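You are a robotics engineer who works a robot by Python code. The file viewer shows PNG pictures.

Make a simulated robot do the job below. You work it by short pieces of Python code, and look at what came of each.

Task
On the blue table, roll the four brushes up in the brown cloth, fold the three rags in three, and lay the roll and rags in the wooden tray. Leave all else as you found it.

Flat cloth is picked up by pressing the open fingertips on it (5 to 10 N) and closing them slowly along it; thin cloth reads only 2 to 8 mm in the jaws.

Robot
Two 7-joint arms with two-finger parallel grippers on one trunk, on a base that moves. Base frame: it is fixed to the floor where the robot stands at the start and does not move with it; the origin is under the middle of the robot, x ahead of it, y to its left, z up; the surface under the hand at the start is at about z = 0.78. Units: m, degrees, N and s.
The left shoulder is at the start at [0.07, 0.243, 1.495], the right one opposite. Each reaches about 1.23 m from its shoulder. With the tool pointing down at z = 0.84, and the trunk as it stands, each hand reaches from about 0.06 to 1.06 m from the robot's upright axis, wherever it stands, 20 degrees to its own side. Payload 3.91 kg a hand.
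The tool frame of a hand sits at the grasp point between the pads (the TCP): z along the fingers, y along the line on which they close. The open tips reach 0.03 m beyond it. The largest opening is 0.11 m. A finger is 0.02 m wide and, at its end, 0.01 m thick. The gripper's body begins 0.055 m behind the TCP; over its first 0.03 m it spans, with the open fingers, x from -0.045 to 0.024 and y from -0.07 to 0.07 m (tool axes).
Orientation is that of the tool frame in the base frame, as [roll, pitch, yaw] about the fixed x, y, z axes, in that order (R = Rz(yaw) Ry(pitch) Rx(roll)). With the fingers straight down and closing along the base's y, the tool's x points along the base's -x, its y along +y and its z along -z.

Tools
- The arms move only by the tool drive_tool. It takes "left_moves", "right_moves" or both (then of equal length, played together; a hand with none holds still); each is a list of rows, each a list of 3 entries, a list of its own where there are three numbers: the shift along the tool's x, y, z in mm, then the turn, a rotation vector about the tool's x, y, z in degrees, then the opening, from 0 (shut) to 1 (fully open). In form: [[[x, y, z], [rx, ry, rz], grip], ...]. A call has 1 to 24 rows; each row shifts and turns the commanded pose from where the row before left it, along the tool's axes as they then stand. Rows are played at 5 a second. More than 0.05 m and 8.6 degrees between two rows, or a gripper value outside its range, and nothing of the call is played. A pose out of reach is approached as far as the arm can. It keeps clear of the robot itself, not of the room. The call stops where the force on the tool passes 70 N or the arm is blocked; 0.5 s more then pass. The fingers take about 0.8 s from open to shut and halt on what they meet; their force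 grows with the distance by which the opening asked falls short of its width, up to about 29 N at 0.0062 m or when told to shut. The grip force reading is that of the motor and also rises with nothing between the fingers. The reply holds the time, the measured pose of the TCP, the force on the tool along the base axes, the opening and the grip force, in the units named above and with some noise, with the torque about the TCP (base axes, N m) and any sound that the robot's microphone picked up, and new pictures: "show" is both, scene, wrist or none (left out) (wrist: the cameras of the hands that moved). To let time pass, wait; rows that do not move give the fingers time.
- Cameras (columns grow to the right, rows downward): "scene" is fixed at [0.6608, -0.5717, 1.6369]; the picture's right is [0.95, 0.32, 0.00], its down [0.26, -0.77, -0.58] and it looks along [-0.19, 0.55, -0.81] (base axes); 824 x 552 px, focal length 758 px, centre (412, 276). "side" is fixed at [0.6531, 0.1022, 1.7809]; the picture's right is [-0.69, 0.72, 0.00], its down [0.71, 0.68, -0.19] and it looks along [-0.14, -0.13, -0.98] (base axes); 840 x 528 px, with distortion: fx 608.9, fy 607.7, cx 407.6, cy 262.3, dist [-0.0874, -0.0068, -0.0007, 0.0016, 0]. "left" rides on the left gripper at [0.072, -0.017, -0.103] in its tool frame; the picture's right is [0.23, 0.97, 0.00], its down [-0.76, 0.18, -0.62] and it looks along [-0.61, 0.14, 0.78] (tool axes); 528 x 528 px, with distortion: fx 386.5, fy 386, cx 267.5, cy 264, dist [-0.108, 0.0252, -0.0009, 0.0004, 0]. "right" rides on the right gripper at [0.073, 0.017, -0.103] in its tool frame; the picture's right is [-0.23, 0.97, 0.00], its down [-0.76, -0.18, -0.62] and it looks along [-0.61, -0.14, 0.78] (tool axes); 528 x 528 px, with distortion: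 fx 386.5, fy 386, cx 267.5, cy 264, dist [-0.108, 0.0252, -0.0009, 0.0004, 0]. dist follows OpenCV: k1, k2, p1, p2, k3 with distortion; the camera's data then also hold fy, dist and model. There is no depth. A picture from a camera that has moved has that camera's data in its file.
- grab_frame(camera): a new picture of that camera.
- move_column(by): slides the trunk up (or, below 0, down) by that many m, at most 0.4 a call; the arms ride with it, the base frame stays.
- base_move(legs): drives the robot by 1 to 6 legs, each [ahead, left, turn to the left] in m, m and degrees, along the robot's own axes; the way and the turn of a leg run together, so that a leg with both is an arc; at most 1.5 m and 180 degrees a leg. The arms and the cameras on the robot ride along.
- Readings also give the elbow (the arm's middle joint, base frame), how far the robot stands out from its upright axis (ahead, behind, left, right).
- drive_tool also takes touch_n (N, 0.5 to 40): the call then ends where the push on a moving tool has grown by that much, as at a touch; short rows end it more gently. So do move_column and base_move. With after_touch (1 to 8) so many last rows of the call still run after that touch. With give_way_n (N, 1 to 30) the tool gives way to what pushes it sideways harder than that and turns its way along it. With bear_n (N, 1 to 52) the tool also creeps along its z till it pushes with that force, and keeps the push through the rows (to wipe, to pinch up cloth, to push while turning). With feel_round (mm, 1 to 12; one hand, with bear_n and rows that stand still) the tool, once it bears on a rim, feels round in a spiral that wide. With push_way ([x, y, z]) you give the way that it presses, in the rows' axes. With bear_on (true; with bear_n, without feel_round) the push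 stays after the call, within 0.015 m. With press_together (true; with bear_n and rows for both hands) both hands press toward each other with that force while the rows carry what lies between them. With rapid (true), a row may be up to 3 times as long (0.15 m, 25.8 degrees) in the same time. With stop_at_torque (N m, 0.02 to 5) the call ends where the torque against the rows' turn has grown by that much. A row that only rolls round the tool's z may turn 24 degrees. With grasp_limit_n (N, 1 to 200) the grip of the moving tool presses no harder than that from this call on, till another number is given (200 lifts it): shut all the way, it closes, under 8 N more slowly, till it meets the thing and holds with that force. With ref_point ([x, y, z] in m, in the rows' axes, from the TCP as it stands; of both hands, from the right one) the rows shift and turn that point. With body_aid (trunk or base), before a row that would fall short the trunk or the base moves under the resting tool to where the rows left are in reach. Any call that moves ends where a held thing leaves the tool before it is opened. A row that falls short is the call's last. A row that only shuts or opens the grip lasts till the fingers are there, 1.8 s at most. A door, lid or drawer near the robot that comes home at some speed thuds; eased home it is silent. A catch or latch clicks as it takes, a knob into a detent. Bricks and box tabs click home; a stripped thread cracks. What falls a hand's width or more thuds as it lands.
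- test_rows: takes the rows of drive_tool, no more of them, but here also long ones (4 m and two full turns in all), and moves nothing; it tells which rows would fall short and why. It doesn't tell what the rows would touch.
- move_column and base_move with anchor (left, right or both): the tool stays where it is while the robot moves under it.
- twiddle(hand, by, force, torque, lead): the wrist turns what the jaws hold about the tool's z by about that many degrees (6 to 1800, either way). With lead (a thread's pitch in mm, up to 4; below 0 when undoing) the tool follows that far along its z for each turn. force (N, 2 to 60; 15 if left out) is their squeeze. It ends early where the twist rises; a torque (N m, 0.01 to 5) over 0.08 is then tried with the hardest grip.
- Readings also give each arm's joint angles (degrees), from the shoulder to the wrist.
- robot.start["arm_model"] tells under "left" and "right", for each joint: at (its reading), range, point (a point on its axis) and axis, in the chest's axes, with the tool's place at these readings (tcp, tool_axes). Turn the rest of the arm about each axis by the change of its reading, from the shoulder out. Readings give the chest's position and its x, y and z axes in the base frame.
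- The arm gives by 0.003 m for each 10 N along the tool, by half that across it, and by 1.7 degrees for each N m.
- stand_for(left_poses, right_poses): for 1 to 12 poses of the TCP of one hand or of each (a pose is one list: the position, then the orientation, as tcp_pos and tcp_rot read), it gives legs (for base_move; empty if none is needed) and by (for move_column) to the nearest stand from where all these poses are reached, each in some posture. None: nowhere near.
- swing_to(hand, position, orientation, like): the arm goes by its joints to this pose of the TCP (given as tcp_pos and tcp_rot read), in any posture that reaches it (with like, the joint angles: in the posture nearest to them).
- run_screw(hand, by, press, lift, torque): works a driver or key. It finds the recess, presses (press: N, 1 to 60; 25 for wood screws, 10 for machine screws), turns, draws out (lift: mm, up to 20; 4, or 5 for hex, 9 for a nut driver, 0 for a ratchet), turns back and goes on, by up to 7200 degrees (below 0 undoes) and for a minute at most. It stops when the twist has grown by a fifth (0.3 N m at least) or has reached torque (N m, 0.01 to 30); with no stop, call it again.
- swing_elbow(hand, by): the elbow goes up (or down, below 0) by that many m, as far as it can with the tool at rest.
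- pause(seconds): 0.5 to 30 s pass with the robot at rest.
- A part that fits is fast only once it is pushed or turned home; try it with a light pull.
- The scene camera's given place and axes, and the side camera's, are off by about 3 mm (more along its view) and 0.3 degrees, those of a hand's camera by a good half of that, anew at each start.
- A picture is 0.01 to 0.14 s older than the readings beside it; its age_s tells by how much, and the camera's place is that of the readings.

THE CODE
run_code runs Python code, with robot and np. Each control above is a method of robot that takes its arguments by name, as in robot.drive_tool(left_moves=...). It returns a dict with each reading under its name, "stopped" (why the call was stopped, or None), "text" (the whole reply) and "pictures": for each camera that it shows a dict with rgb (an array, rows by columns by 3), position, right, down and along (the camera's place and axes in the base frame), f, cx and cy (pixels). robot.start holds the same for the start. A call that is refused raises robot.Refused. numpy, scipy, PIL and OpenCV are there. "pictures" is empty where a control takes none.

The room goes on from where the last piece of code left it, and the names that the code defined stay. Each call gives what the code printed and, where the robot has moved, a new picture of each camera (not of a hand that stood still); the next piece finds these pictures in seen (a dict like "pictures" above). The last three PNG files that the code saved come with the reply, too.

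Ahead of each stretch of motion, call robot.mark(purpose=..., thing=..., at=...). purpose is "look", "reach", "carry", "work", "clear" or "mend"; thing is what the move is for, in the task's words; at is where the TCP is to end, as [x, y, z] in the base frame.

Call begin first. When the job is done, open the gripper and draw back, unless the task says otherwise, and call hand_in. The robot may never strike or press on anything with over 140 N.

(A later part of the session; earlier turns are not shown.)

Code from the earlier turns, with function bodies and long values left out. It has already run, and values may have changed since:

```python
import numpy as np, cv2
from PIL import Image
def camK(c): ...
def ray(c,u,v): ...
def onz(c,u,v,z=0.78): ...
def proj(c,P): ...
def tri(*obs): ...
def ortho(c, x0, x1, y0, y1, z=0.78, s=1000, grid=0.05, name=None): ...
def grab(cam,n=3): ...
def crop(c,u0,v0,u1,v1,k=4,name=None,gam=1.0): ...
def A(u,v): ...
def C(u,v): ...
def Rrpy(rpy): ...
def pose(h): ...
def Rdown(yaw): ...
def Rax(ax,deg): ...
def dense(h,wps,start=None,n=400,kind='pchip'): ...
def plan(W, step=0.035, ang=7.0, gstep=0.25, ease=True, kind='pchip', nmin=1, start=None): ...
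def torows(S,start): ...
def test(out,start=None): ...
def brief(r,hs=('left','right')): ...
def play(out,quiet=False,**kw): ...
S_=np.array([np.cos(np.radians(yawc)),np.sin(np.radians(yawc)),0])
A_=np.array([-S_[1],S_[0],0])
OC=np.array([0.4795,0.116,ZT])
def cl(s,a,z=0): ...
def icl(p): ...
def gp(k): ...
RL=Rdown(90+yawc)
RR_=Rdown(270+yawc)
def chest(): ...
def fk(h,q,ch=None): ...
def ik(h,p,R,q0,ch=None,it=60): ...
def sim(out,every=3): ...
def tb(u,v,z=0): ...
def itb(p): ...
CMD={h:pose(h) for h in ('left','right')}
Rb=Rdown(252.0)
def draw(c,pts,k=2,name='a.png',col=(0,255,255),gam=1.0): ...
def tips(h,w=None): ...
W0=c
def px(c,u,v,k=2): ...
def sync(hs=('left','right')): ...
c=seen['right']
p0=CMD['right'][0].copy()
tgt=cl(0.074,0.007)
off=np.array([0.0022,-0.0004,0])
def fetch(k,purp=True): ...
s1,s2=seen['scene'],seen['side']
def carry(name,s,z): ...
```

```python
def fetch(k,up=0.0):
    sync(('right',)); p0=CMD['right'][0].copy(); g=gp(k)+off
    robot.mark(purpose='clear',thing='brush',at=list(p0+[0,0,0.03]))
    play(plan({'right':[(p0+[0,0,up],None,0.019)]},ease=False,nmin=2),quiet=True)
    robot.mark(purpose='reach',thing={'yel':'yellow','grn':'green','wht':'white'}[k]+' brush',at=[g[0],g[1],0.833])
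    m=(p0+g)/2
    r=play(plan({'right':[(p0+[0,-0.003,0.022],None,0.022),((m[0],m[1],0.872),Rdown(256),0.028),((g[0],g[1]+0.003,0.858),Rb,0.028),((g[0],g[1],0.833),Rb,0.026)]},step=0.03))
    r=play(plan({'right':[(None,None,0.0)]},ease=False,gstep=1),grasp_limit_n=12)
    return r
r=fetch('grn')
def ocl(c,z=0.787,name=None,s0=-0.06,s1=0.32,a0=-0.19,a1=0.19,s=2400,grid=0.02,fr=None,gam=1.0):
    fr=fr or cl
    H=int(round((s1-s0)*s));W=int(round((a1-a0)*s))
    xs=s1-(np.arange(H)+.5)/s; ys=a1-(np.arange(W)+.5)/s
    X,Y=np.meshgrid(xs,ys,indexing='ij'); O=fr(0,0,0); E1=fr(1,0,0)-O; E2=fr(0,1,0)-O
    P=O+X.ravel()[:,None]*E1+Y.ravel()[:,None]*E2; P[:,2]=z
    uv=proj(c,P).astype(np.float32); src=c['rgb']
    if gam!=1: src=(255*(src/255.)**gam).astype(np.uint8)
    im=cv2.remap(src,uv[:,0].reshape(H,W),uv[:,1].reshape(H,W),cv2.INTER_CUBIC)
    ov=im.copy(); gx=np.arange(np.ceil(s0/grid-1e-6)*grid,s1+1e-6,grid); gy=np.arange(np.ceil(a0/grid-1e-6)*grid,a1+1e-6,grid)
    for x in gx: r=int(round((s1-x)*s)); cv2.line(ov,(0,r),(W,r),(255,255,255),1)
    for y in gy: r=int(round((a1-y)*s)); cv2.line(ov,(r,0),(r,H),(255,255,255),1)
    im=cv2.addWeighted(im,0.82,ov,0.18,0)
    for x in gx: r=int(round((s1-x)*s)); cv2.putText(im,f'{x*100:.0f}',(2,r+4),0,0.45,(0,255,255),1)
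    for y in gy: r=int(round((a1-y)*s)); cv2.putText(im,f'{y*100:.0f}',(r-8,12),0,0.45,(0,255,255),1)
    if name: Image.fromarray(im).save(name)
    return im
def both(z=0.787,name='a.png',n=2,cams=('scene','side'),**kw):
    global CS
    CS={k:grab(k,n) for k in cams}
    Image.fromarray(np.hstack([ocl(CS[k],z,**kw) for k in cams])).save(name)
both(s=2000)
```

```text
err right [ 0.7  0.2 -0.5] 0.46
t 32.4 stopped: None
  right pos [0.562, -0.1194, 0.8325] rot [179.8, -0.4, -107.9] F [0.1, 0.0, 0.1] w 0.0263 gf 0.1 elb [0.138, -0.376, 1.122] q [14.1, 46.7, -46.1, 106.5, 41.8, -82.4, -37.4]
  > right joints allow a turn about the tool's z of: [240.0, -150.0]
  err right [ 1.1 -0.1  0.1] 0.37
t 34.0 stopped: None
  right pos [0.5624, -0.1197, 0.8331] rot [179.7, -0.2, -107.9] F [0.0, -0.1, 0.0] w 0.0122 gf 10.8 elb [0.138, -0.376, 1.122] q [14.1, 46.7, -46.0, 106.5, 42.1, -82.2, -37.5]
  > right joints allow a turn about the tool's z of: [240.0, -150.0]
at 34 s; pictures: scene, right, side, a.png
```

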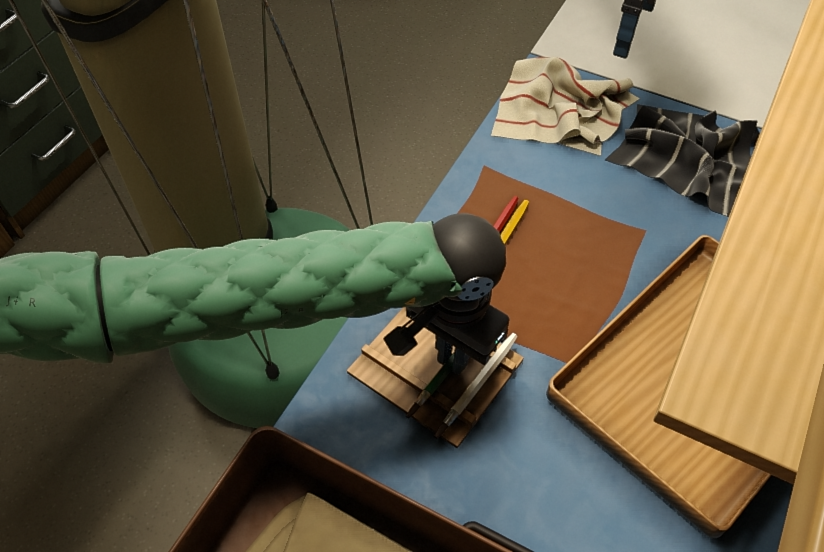

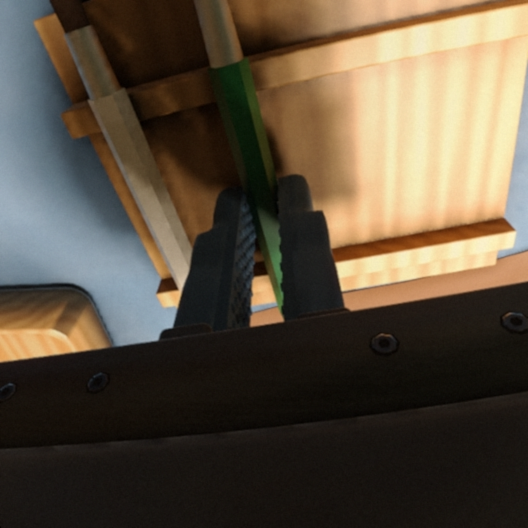

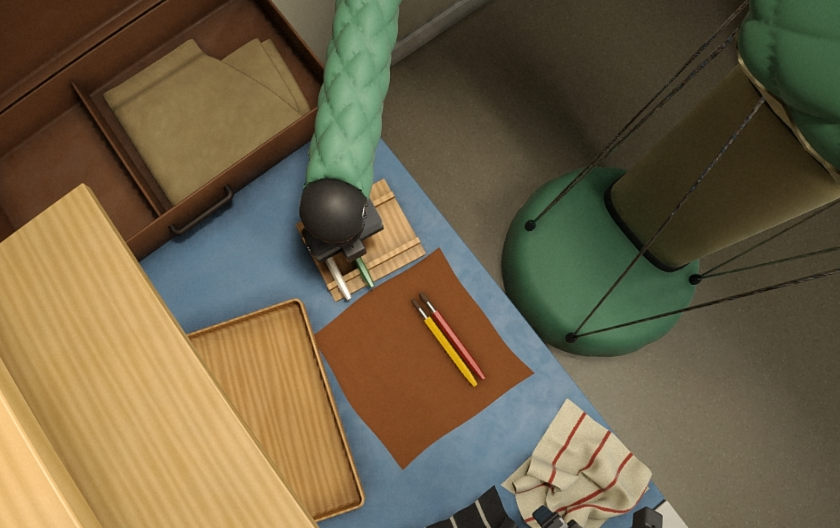

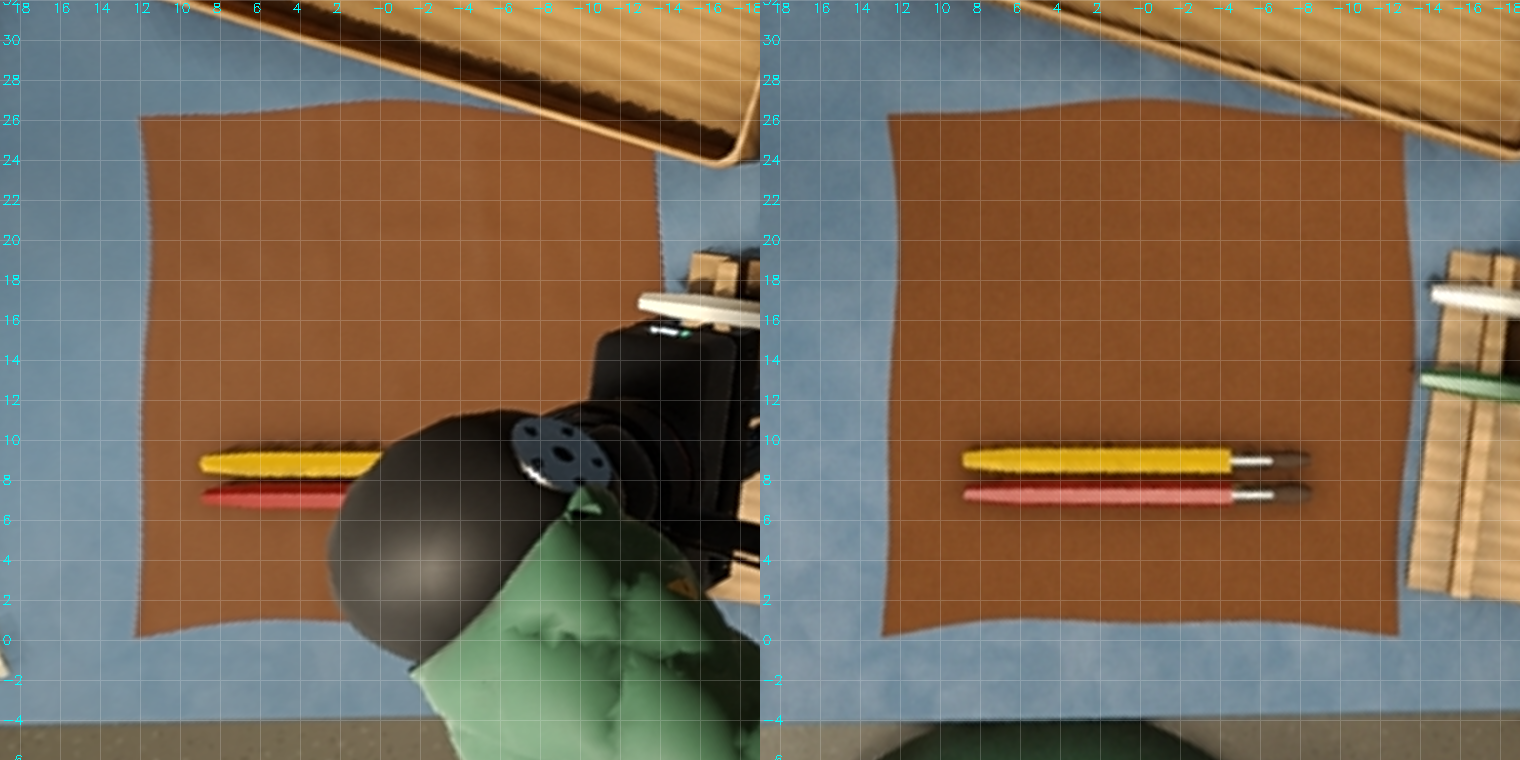

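```python
r=carry('green',0.1045,0.8225)
r=fetch('wht')
both(s=2000)
```

```text
err right [-0.5  0.3  0.6] 0.14
t 37.3 stopped: None
  right pos [0.583, 0.1043, 0.8231] rot [-179.9, -0.1, -100.4] F [-0.2, 0.2, 0.9] w 0.0122 gf 10.7 elb [0.221, -0.248, 1.041] q [19.5, 29.1, -56.5, 104.5, 31.7, -90.6, -32.6]
  > right joints allow a turn about the tool's z of: [170.0, -190.0]
  err right [ 0.1 -0.9 -0.9] 0.17
t 41.5 stopped: None
  right pos [0.6019, -0.1338, 0.8321] rot [179.9, 0.1, -108.1] F [-0.1, 0.4, -0.1] w 0.0263 gf 0.1 elb [0.164, -0.369, 1.119] q [17.3, 45.1, -45.9, 102.0, 43.6, -82.2, -40.2]
  > right joints allow a turn about the tool's z of: [250.0, -140.0]
  err right [-0.3  0.1 -0.9] 0.33
t 42.8 stopped: None
  right pos [0.6015, -0.1328, 0.8321] rot [179.9, 0.3, -108.1] F [0.0, -0.1, -0.1] w 0.0122 gf 10.3 elb [0.163, -0.369, 1.119] q [17.3, 45.1, -45.8, 102.1, 43.7, -82.0, -40.2]
  > right joints allow a turn about the tool's z of: [250.0, -140.0]
at 43 s; pictures: scene, right, side, a.png
```

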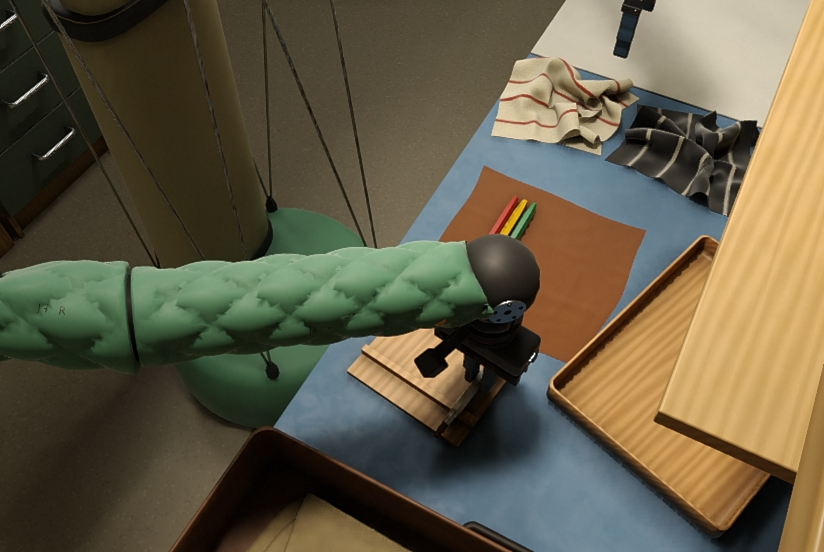

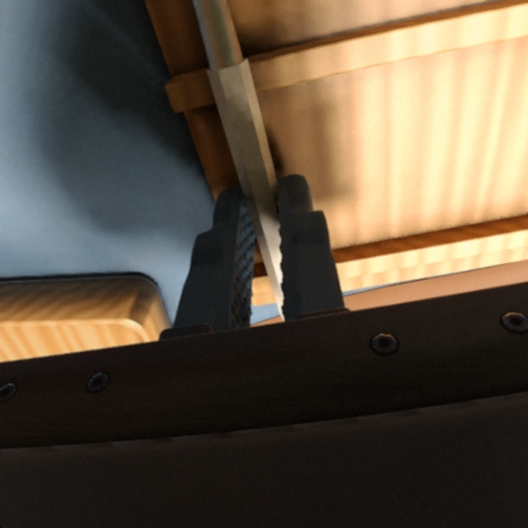

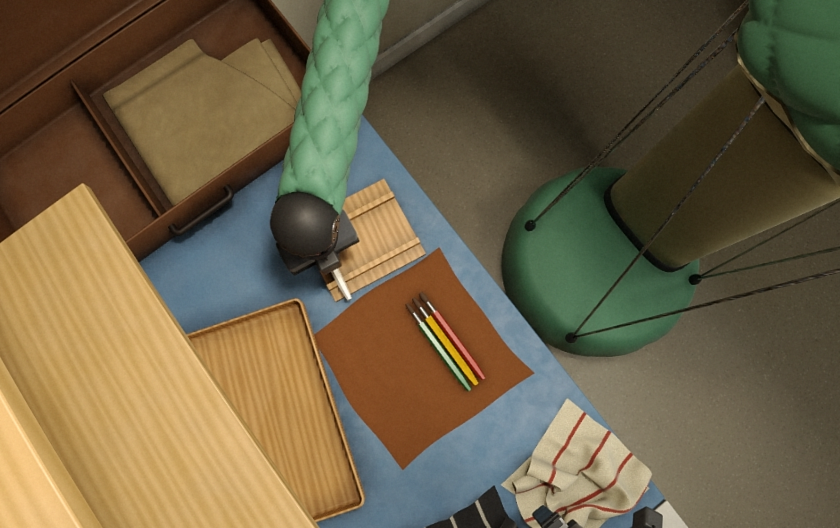

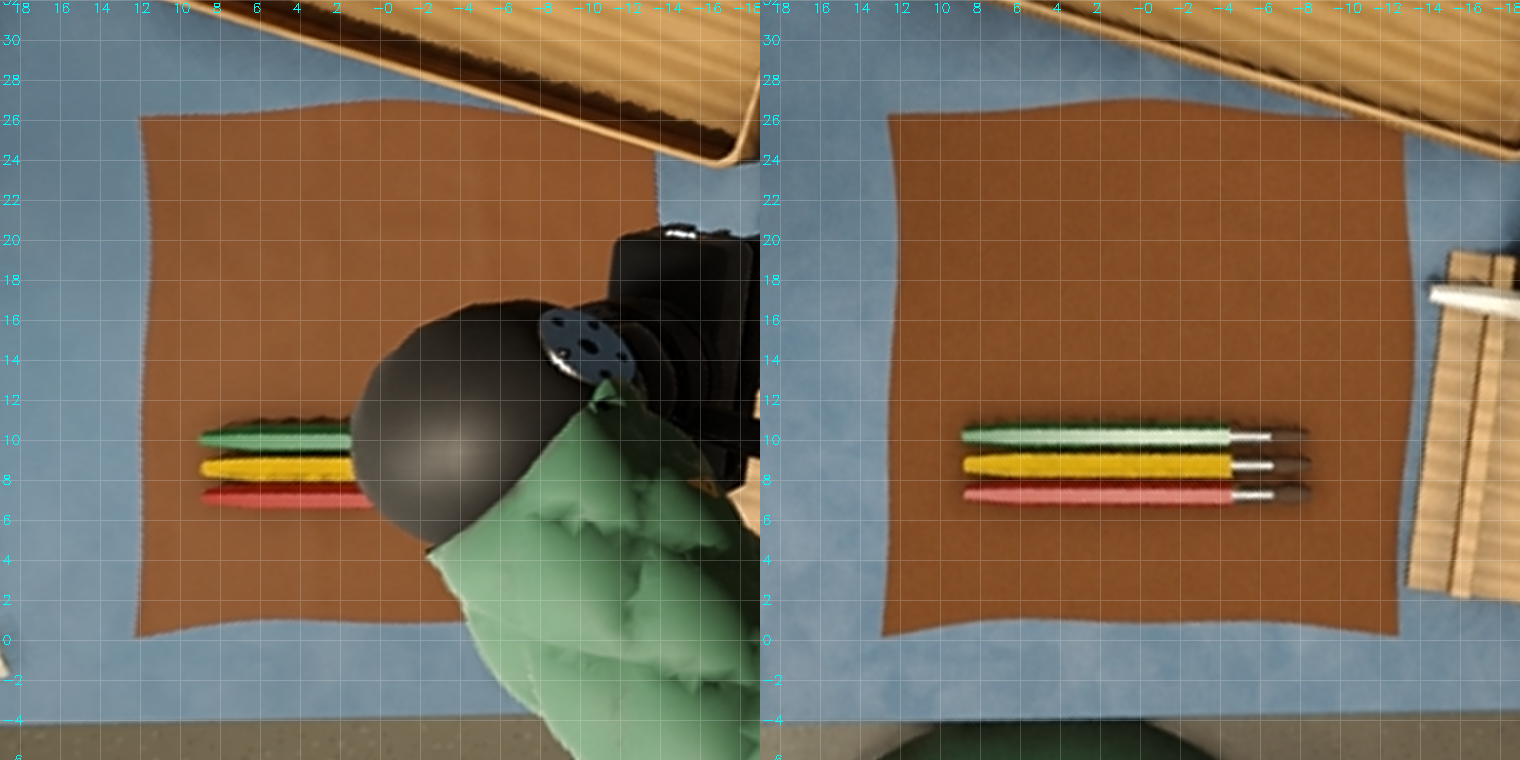

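```python
sync(); p0=CMD['right'][0].copy(); tgt=cl(0.0815,0.007); tgt[2]=0.8235
def Zs(p,z): p=np.array(p,float).copy(); p[2]=z; return p
robot.mark(purpose='carry',thing='white brush',at=list(tgt))
oR=plan({'right':[(p0+[0.0,0.006,0.025],None),((p0+tgt)/2*[1,1,0]+[0,0,0.87],Rdown(256)),(tgt+[0.001,-0.008,0.022],RR_),(tgt,RR_)]},step=0.026)
N=len(oR['right'])
oL=plan({'left':[(Zs(cl(0.035,0.19),0.89),RL,0.035)]},step=0.04,ang=8,nmin=N)
print(N,len(oL['left']))
if len(oL['left'])>N: oR=plan({'right':[(p0+[0.0,0.006,0.025],None),((p0+tgt)/2*[1,1,0]+[0,0,0.87],Rdown(256)),(tgt+[0.001,-0.008,0.022],RR_),(tgt,RR_)]},step=0.026,nmin=len(oL['left']))
r=play({**oR,**oL})
robot.mark(purpose='clear',thing='white brush',at=list(tgt+[0,0,0.02]))
play(plan({'right':[(None,None,0.019)]},ease=False,nmin=2),quiet=True)
sync()
robot.mark(purpose='reach',thing='brown cloth',at=list(Zs(cl(0.0245,-0.078),0.811)))
o=plan({'right':[(tgt+[0,-0.002,0.02],None,0.022),(Zs(cl(0.035,-0.06),0.848),RR_,0.035),(Zs(cl(0.0245,-0.078),0.821),RR_,0.035)],
        'left':[(Zs(cl(0.033,0.17),0.88),None,0.035),(Zs(cl(0.027,0.095),0.848),RL,0.035),(Zs(cl(0.0245,0.078),0.821),RL,0.035)]},step=0.025)
test(o); r=play(o)
```

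```text
13 13
  err right [-0.3  0.1 -0.4] 0.3
  err left [-1.2  0.4  1.8] 0.1
t 46.8 stopped: None
  right pos [0.5606, 0.1083, 0.8231] rot [-180.0, -0.3, -100.4] F [0.1, -0.1, 1.2] w 0.0122 gf 10.3 elb [0.209, -0.252, 1.041] q [18.2, 29.8, -57.3, 106.5, 30.8, -91.0, -31.2]
  left pos [0.547, 0.297, 0.8918] rot [180.0, 0.0, 79.7] F [1.5, 1.1, -0.2] w 0.0352 gf 0.0 elb [0.438, 0.784, 1.139] q [32.6, 41.6, -74.9, 118.4, 41.5, -87.0, -19.3]
  > left joints allow a turn about the tool's z of: [190.0, -250.0]
  > right joints allow a turn about the tool's z of: [170.0, -190.0]
every row is in reach
  err right [ 0.1 -1.4 -1. ] 0.22
  err left [-0.1 -0.1 -0.1] 0.17
t 51.4 stopped: None
  right pos [0.4896, 0.0335, 0.82] rot [-179.8, 0.1, -100.4] F [0.1, 0.0, -0.2] w 0.0346 gf 0.0 elb [0.139, -0.323, 1.074] q [12.2, 39.8, -55.6, 114.0, 31.5, -86.4, -31.2]
  left pos [0.5176, 0.1882, 0.8209] rot [-179.9, -0.1, 79.7] F [1.6, 1.3, -0.1] w 0.0352 gf 0.1 elb [0.442, 0.681, 1.078] q [31.0, 29.1, -79.2, 108.0, 35.5, -86.2, -15.8]
  > left joints allow a turn about the tool's z of: [200.0, -220.0]
  > right joints allow a turn about the tool's z of: [180.0, -190.0]
at 51 s; pictures: scene, right, left, side
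```

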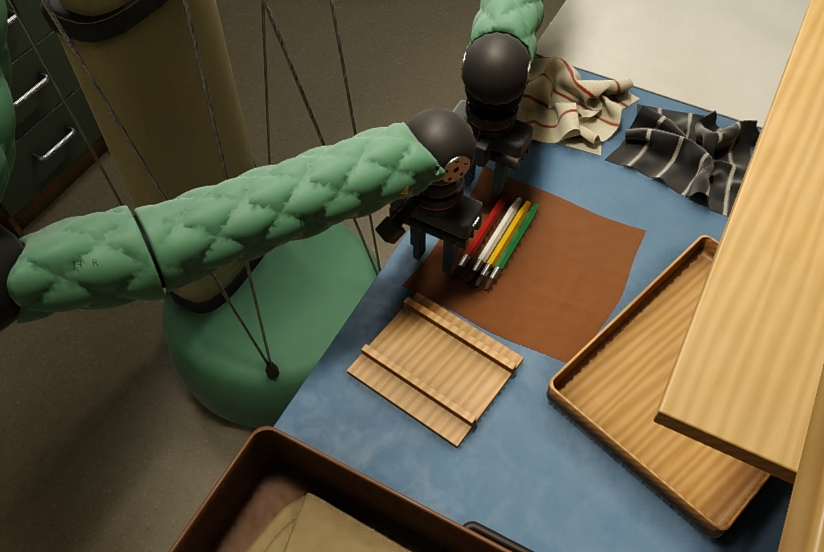

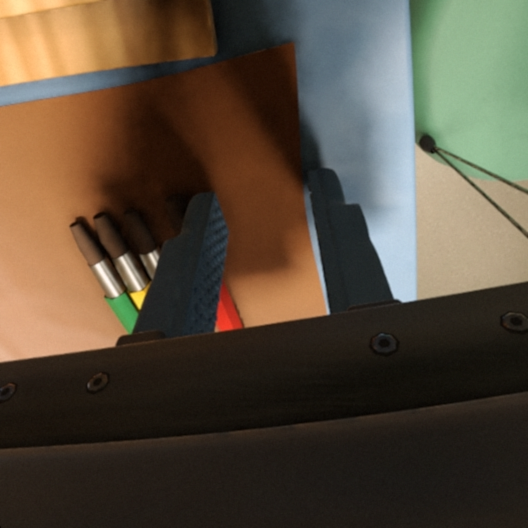

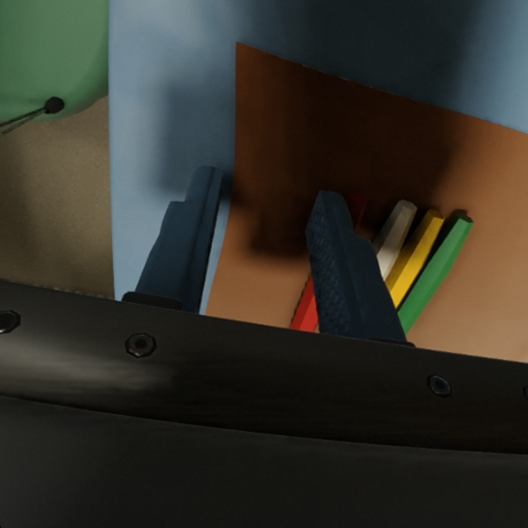

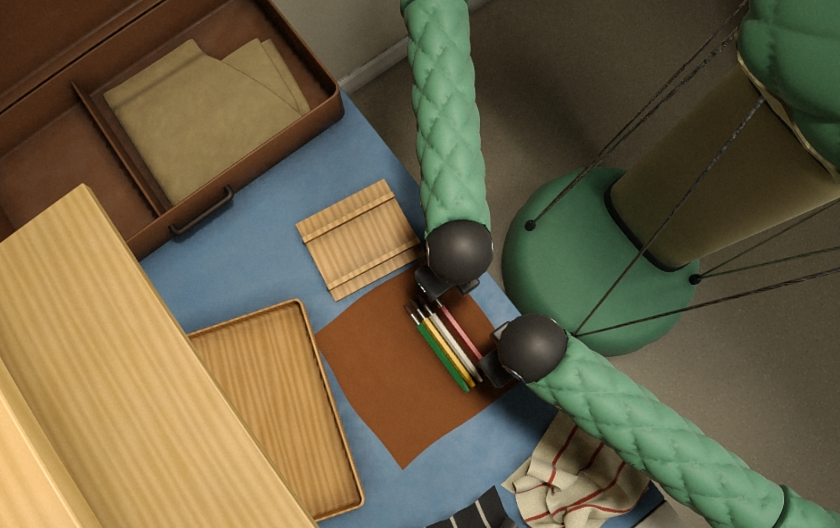

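```python
both(z=0.781,cams=('left','right'),s0=-0.03,s1=0.15,a0=-0.16,a1=0.16,s=2600,grid=0.01,gam=0.7)
both(z=0.787,name='b.png',s0=-0.03,s1=0.15,a0=-0.16,a1=0.16,s=2600,grid=0.01)
```

```text
at 51 s; pictures: a.png, b.png
```

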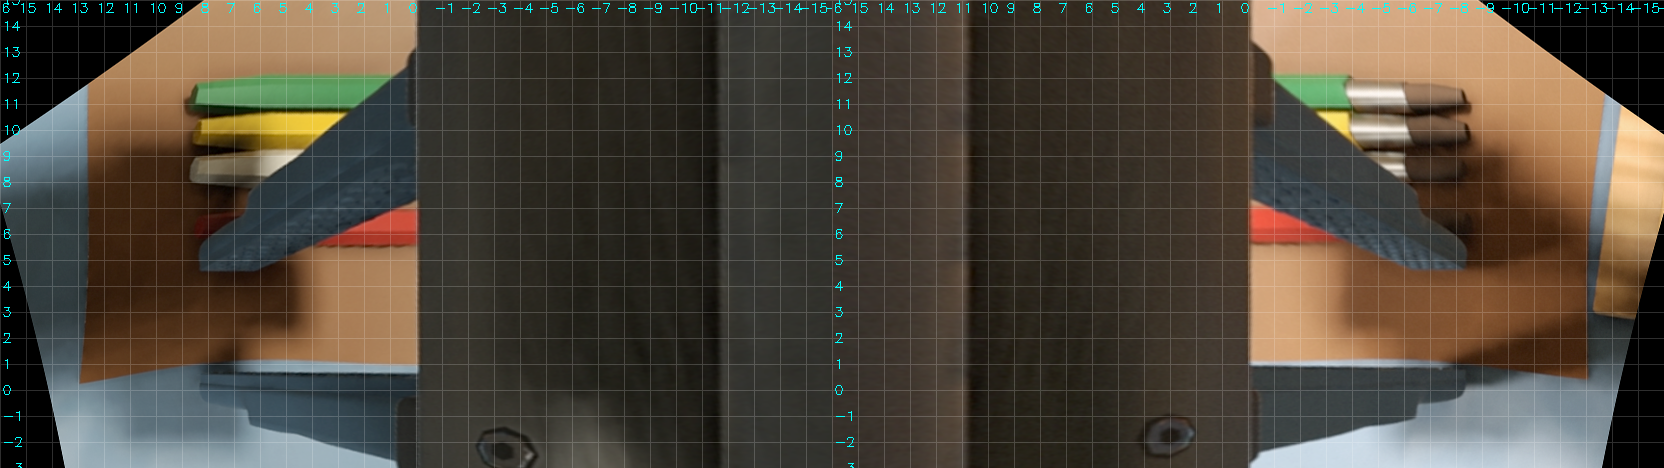

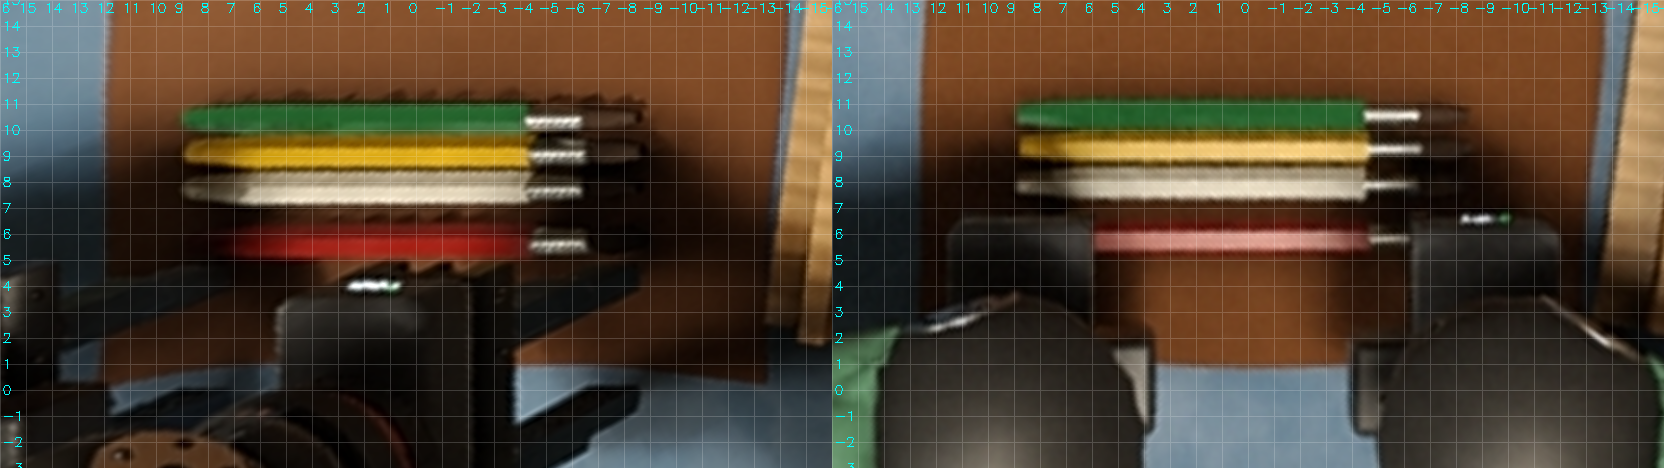

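```python
sync()
robot.mark(purpose='reach',thing='brown cloth',at=list(Zs(cl(0.036,-0.078),0.810)))
o=plan({h:[(Zs(cl(0.0245,sg*0.078),0.8125),R,0.035)] for h,sg,R in(('right',-1,RR_),('left',1,RL))},step=0.005,ease=False)
r=play(o,quiet=True,grasp_limit_n=200)
o=plan({h:[(None,None,0.035)] for h in('right','left')},ease=False,nmin=3)
r=play(o,bear_n=6)
o=plan({h:[(CMD[h][0]+0.012*S_,None,0.0)] for h in('right','left')},ease=False,nmin=9)
for h in o: o[h]+= [o[h][-1]]*2
r=play(o,bear_n=6)
```

```text
err right [-0.   0.5 -1.9] 0.51
  err left [ 0.8 -0.1 -1.9] 0.54
t 53.2 stopped: None
  right pos [0.4895, 0.0354, 0.8106] rot [-179.5, 0.1, -100.4] F [0.1, -0.4, 7.2] w 0.0347 gf 0.1 elb [0.138, -0.32, 1.072] q [12.0, 39.4, -55.9, 112.9, 30.8, -85.4, -31.4]
  left pos [0.5185, 0.1882, 0.8106] rot [179.6, 0.2, 79.3] F [1.5, 2.9, 8.4] w 0.0351 gf 0.0 elb [0.439, 0.681, 1.076] q [30.7, 29.0, -79.5, 106.8, 34.9, -84.7, -16.6]
  > left joints allow a turn about the tool's z of: [200.0, -210.0]
  > right joints allow a turn about the tool's z of: [180.0, -190.0]
  err right [-0.3  0.8  0.3] 0.36
  err left [-1.4 -0.5  0.2] 0.1
t 55.6 stopped: None
  right pos [0.501, 0.034, 0.8109] rot [-179.8, 0.3, -100.4] F [-1.4, 0.2, 5.8] w 0.0021 gf 13.0 elb [0.146, -0.317, 1.071] q [12.9, 39.0, -55.6, 111.9, 31.8, -85.5, -32.0]
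  left pos [0.5289, 0.1855, 0.8108] rot [179.7, 0.2, 79.3] F [0.6, 2.1, 7.2] w 0.0069 gf 8.3 elb [0.444, 0.677, 1.077] q [31.2, 28.6, -79.1, 105.9, 35.5, -84.7, -17.3]
  > left joints allow a turn about the tool's z of: [200.0, -220.0]
  > right joints allow a turn about the tool's z of: [190.0, -190.0]
at 56 s; pictures: scene, right, left, side
```

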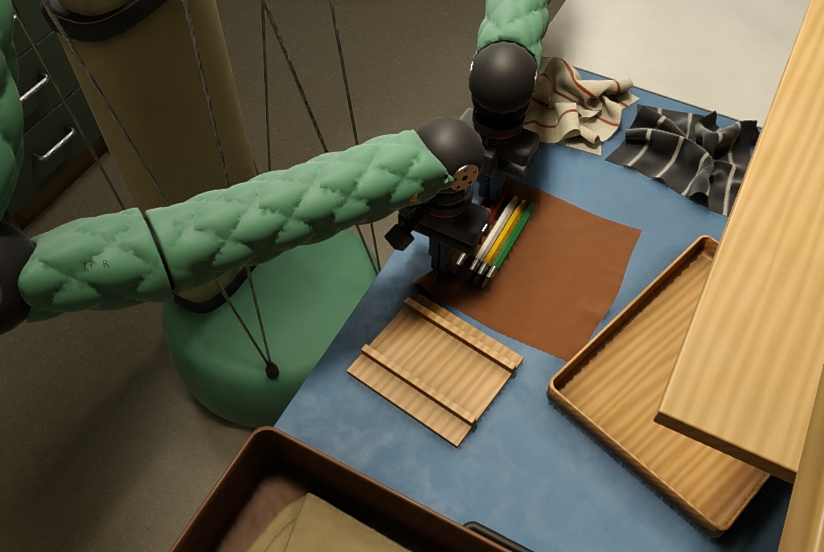

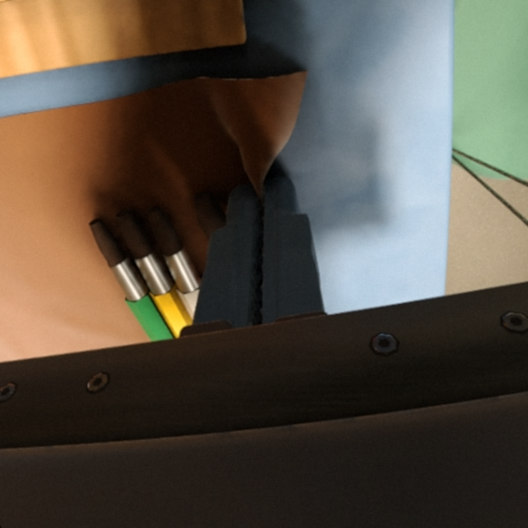

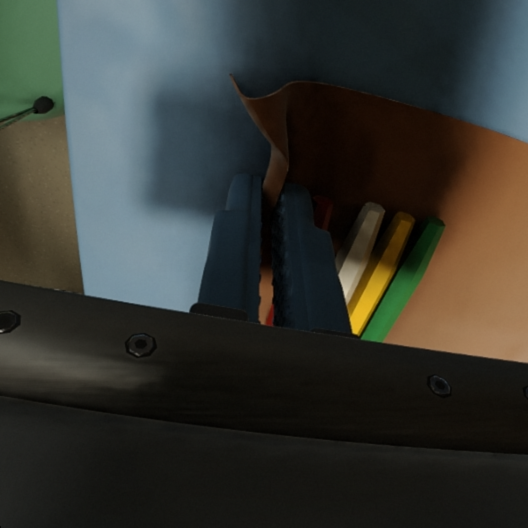

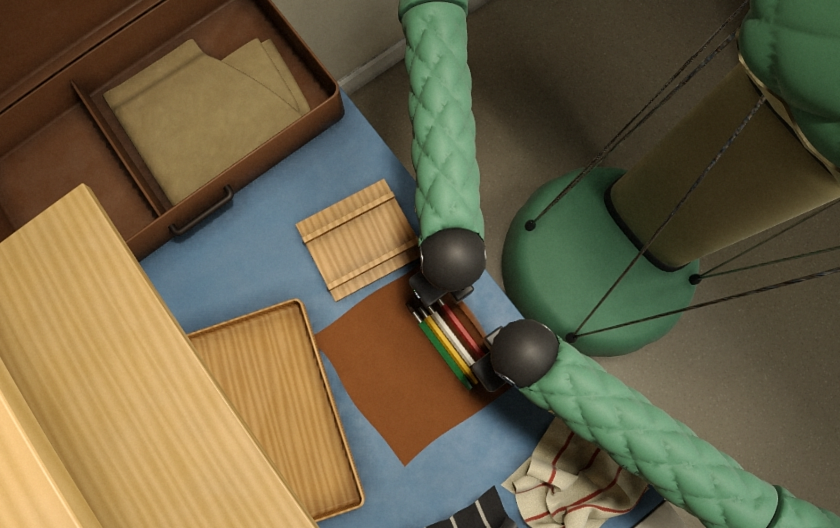

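```python
ZT=0.780; OC[2]=ZT
BASE={'right':RR_,'left':RL}; SG={'right':-1,'left':1}
def tp(h,s,a,z,th=0,w=None,out=0):
    # pose from fingertip-centre position; th>0: hand leans toward +s ; out: hand leans outward
    R=Rax(A_,th)*Rax(S_,-SG[h]*out)*BASE[h]
    return (cl(s,a,z)-R.apply([0,0,0.03]),R,w)
def two(path,a=0.078,ac=0.0,out=0):
    return {h:[tp(h,s,ac+SG[h]*a,z,th,w,out) for s,z,th,w in path] for h in('right','left')}
def tipc(h):
    p,R=pose(h); return icl(p+R.apply([0,0,0.03]))
sync()
robot.mark(purpose='work',thing='brown cloth',at=list(tp('right',0.118,-0.078,0.026,40)[0]))
o=plan(two([(0.037,0.014,3,0),(0.052,0.029,12,0),(0.085,0.033,25,0)]),step=0.009,ang=4)
print(len(o['right'])); r=play(o)
```

```text
11
  err right [ 0.3 -0.2 -2.3] 0.24
  err left [ 0.8  0.3 -2.8] 0.22
t 58.3 stopped: None
  right pos [0.5618, 0.0214, 0.8379] rot [154.9, -0.2, -100.3] F [-0.6, 1.1, -0.8] w 0.0021 gf 13.1 elb [0.232, -0.284, 1.068] q [22.2, 33.0, -52.1, 98.7, 56.3, -103.5, -39.1]
  left pos [0.5905, 0.1754, 0.8374] rot [-155.1, 0.0, 79.8] F [1.2, 0.1, -0.2] w 0.0066 gf 7.3 elb [0.485, 0.626, 1.089] q [36.1, 23.5, -72.0, 92.5, 63.1, -96.3, -28.0]
  > left joints allow a turn about the tool's z of: [150.0, -210.0]
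  > right joints allow a turn about the tool's z of: [220.0, -140.0]
at 58 s; pictures: scene, right, left, side
```

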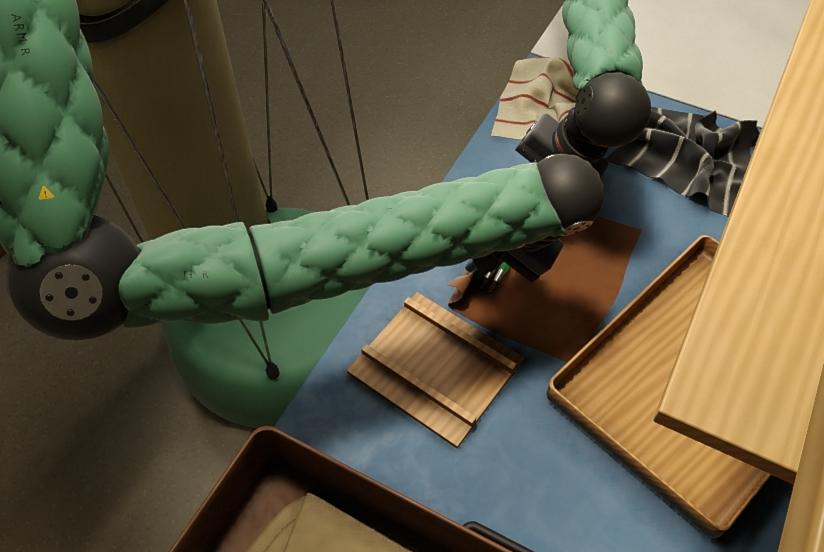

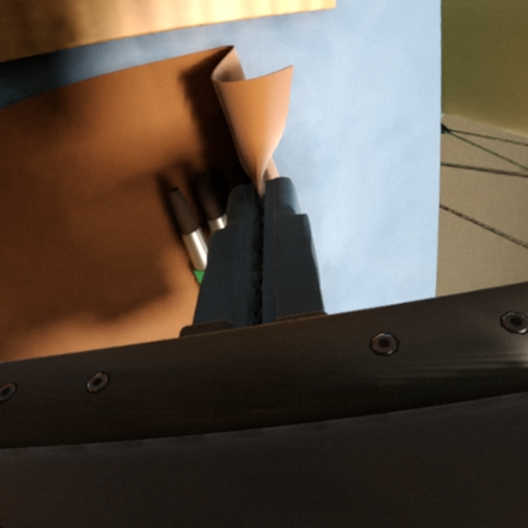

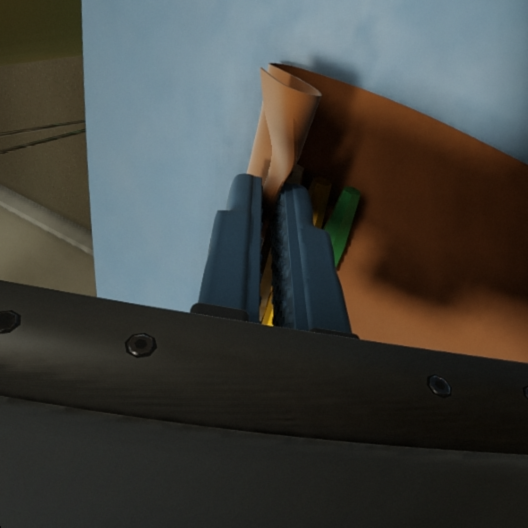

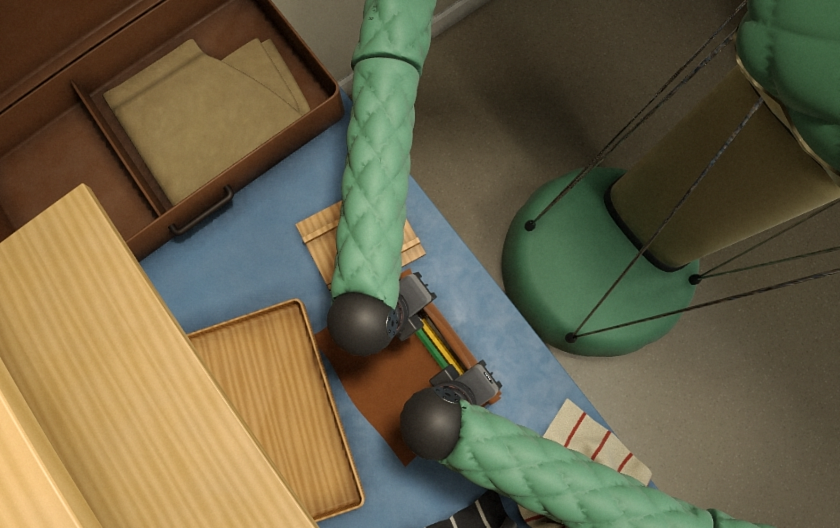

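```python
both(z=0.787,cams=('left','right'),s0=0.0,s1=0.18,a0=-0.16,a1=0.16,s=2600,grid=0.01,gam=0.7)
both(z=0.787,name='b.png',s0=0.0,s1=0.18,a0=-0.16,a1=0.16,s=2600,grid=0.01,gam=0.7)
print(tipc('left'),tipc('right'))
```

```text
[0.0858 0.0784 0.0302] [ 0.0853 -0.0783  0.0307]
at 58 s; pictures: a.png, b.png
```

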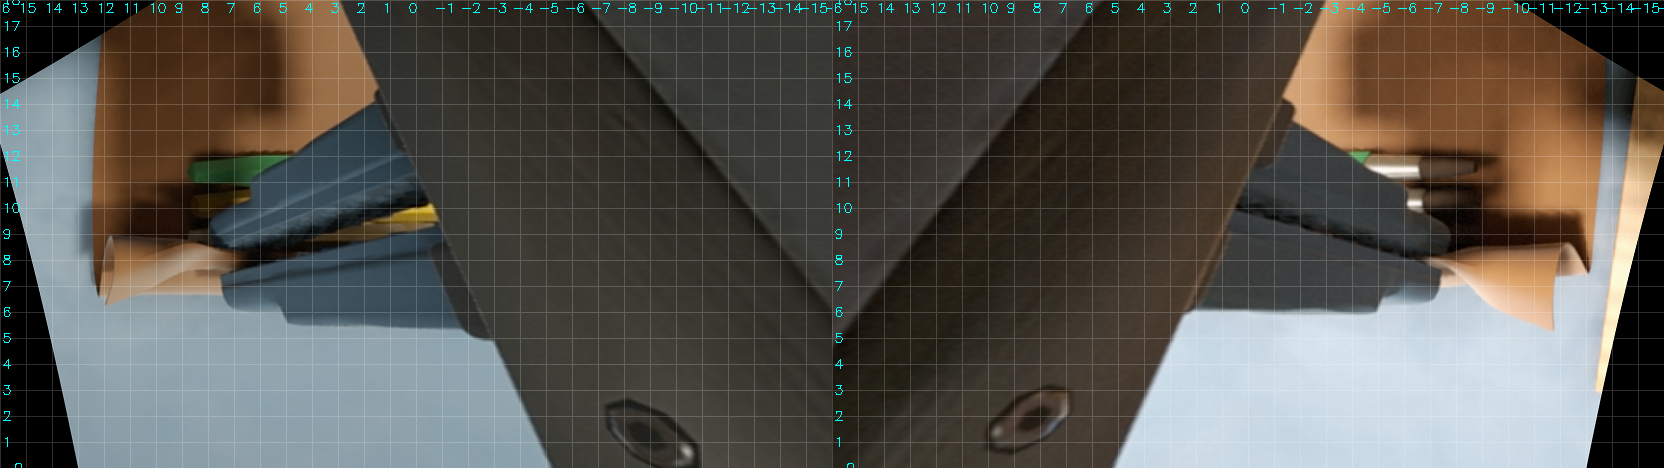

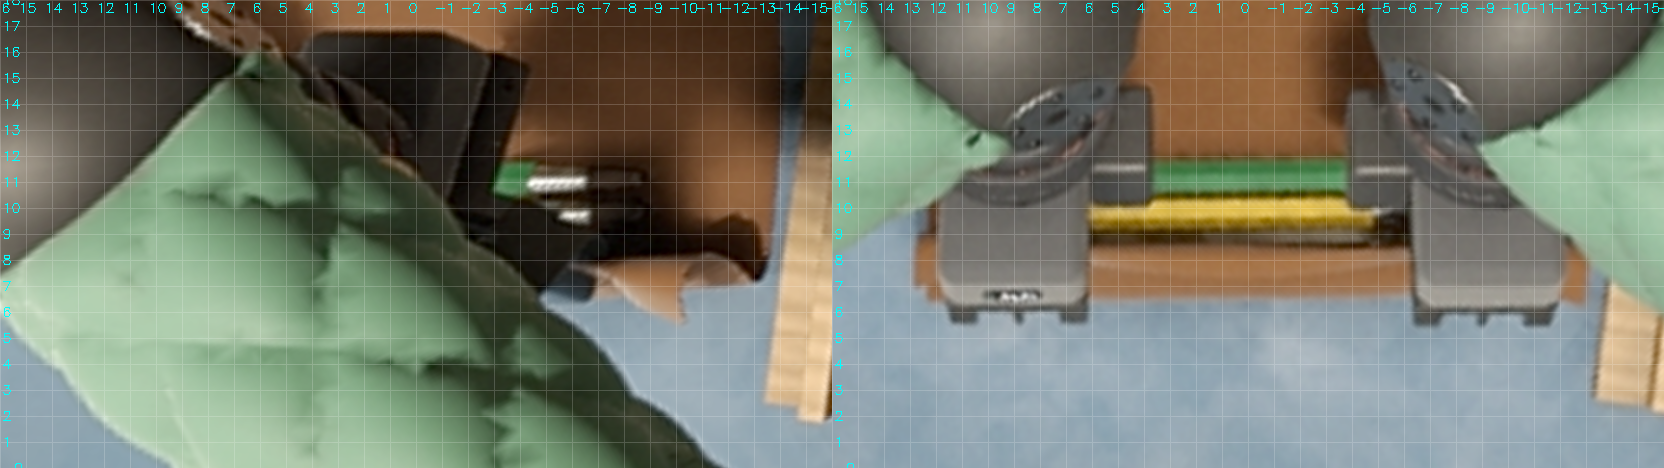

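```python
sync()
o=plan(two([(0.106,0.029,33,0),(0.122,0.022,38,0)]),step=0.007,ang=4)
test(o); r=play(o)
both(z=0.787,name='b.png',s0=0.02,s1=0.2,a0=-0.16,a1=0.16,s=2600,grid=0.01,gam=0.7)
```

```text
every row is in reach
  err right [-0.3  0.4 -1.4] 0.25
  err left [-0.1  0.3  0.3] 0.1
t 60.2 stopped: None
  right pos [0.6033, 0.0143, 0.8242] rot [142.1, -0.1, -100.2] F [-0.4, 1.1, -0.8] w 0.0021 gf 13.0 elb [0.321, -0.289, 1.117] q [35.5, 32.4, -66.3, 85.4, 74.6, -102.1, -40.4]
  left pos [0.6316, 0.1677, 0.8259] rot [-141.9, 0.0, 79.6] F [1.0, 0.0, -0.2] w 0.0065 gf 7.7 elb [0.504, 0.578, 1.092] q [38.5, 18.4, -70.1, 78.7, 73.1, -102.8, -35.2]
  > left joints allow a turn about the tool's z of: [130.0, -210.0]
  > right joints allow a turn about the tool's z of: [220.0, -130.0]
at 60 s; pictures: scene, right, left, side, b.png
```

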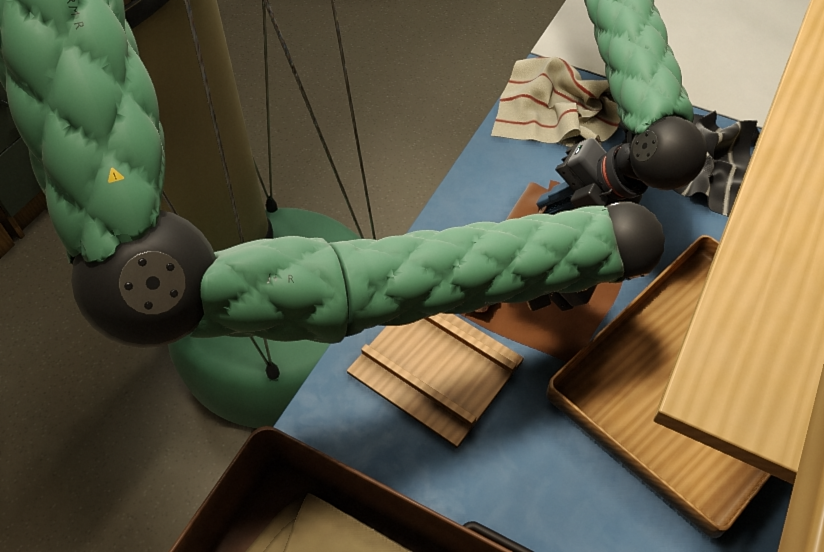

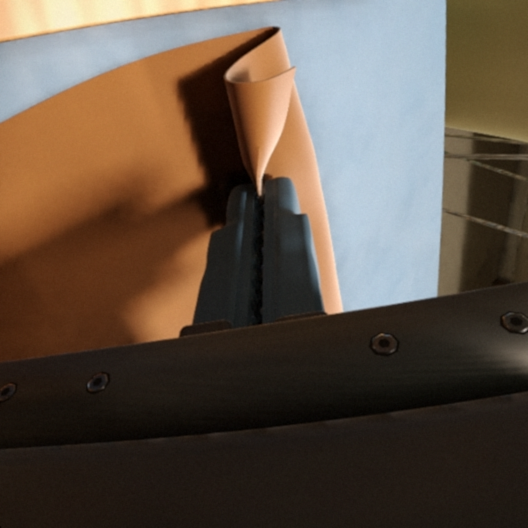

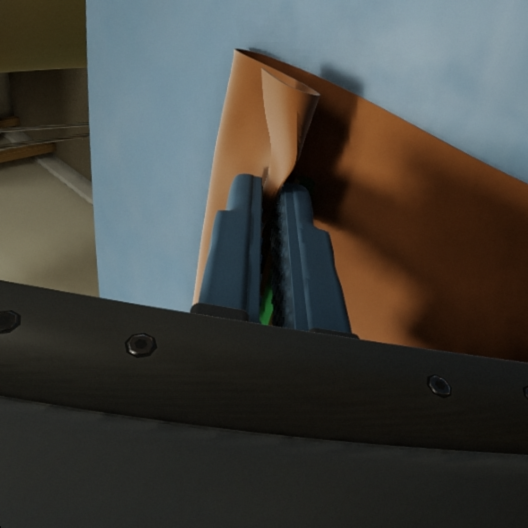

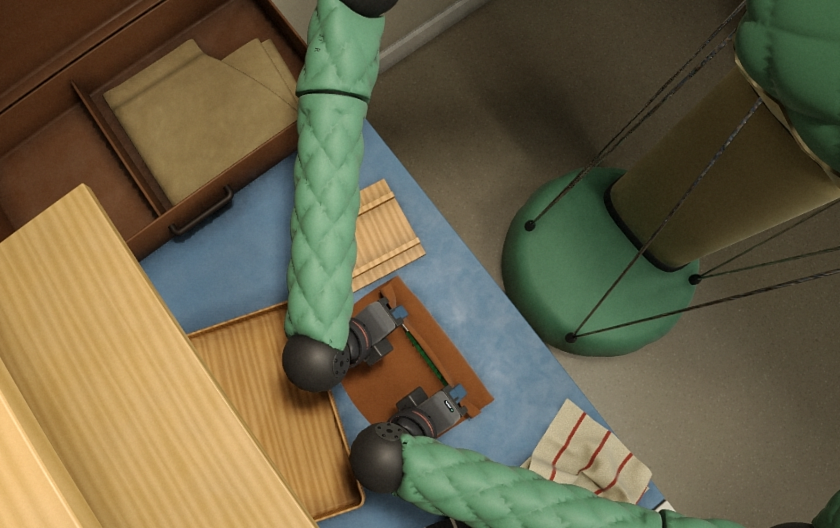

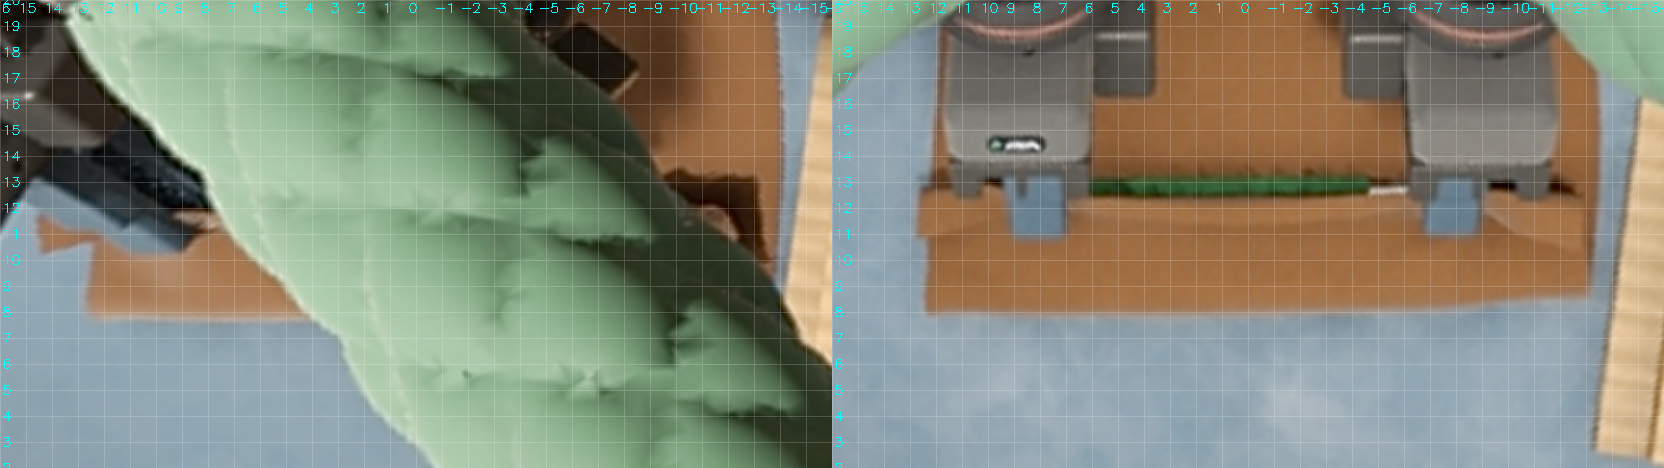

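```python
sync()
def nfront(th): return np.array([np.cos(np.radians(th)),-np.sin(np.radians(th))])   # (s,z) direction to the front finger
def back(th): return np.array([np.sin(np.radians(th)),np.cos(np.radians(th))])       # toward the wrist
t0=np.array([0.122,0.0215]); t1=t0-nfront(38)*0.008; t2=t1+back(38)*0.028+[0.004,0]
robot.mark(purpose='clear',thing='brown cloth',at=list(tp('right',t2[0],-0.078,t2[1],36)[0]))
o=plan(two([(t1[0],t1[1],38,0.022)]),ease=False,nmin=3); r=play(o,quiet=True)
o=plan(two([(t2[0],t2[1],36,0.026),(0.125,0.062,18,0.05)],a=0.074),step=0.014,ang=5); r=play(o)
both(z=0.787,name='b.png',s0=0.02,s1=0.2,a0=-0.16,a1=0.16,s=2600,grid=0.01,gam=0.7)
```

```text
err right [ 0.4 -0.3  1.3] 0.32
  err left [-0.1 -0.5 -0. ] 0.14
t 64.1 stopped: None
  right pos [0.5986, 0.0187, 0.8718] rot [161.7, 0.0, -100.3] F [0.1, 0.3, -0.6] w 0.0501 gf 0.0 elb [0.292, -0.332, 1.136] q [34.5, 38.2, -65.8, 101.0, 61.8, -93.8, -33.1]
  left pos [0.6248, 0.164, 0.8705] rot [-161.9, -0.1, 79.6] F [1.3, 0.8, -0.3] w 0.0504 gf 0.0 elb [0.504, 0.624, 1.104] q [38.8, 23.5, -71.6, 94.5, 59.5, -95.8, -27.0]
  > left joints allow a turn about the tool's z of: [150.0, -220.0]
  > right joints allow a turn about the tool's z of: [220.0, -140.0]
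at 64 s; pictures: scene, right, left, side, b.png
```

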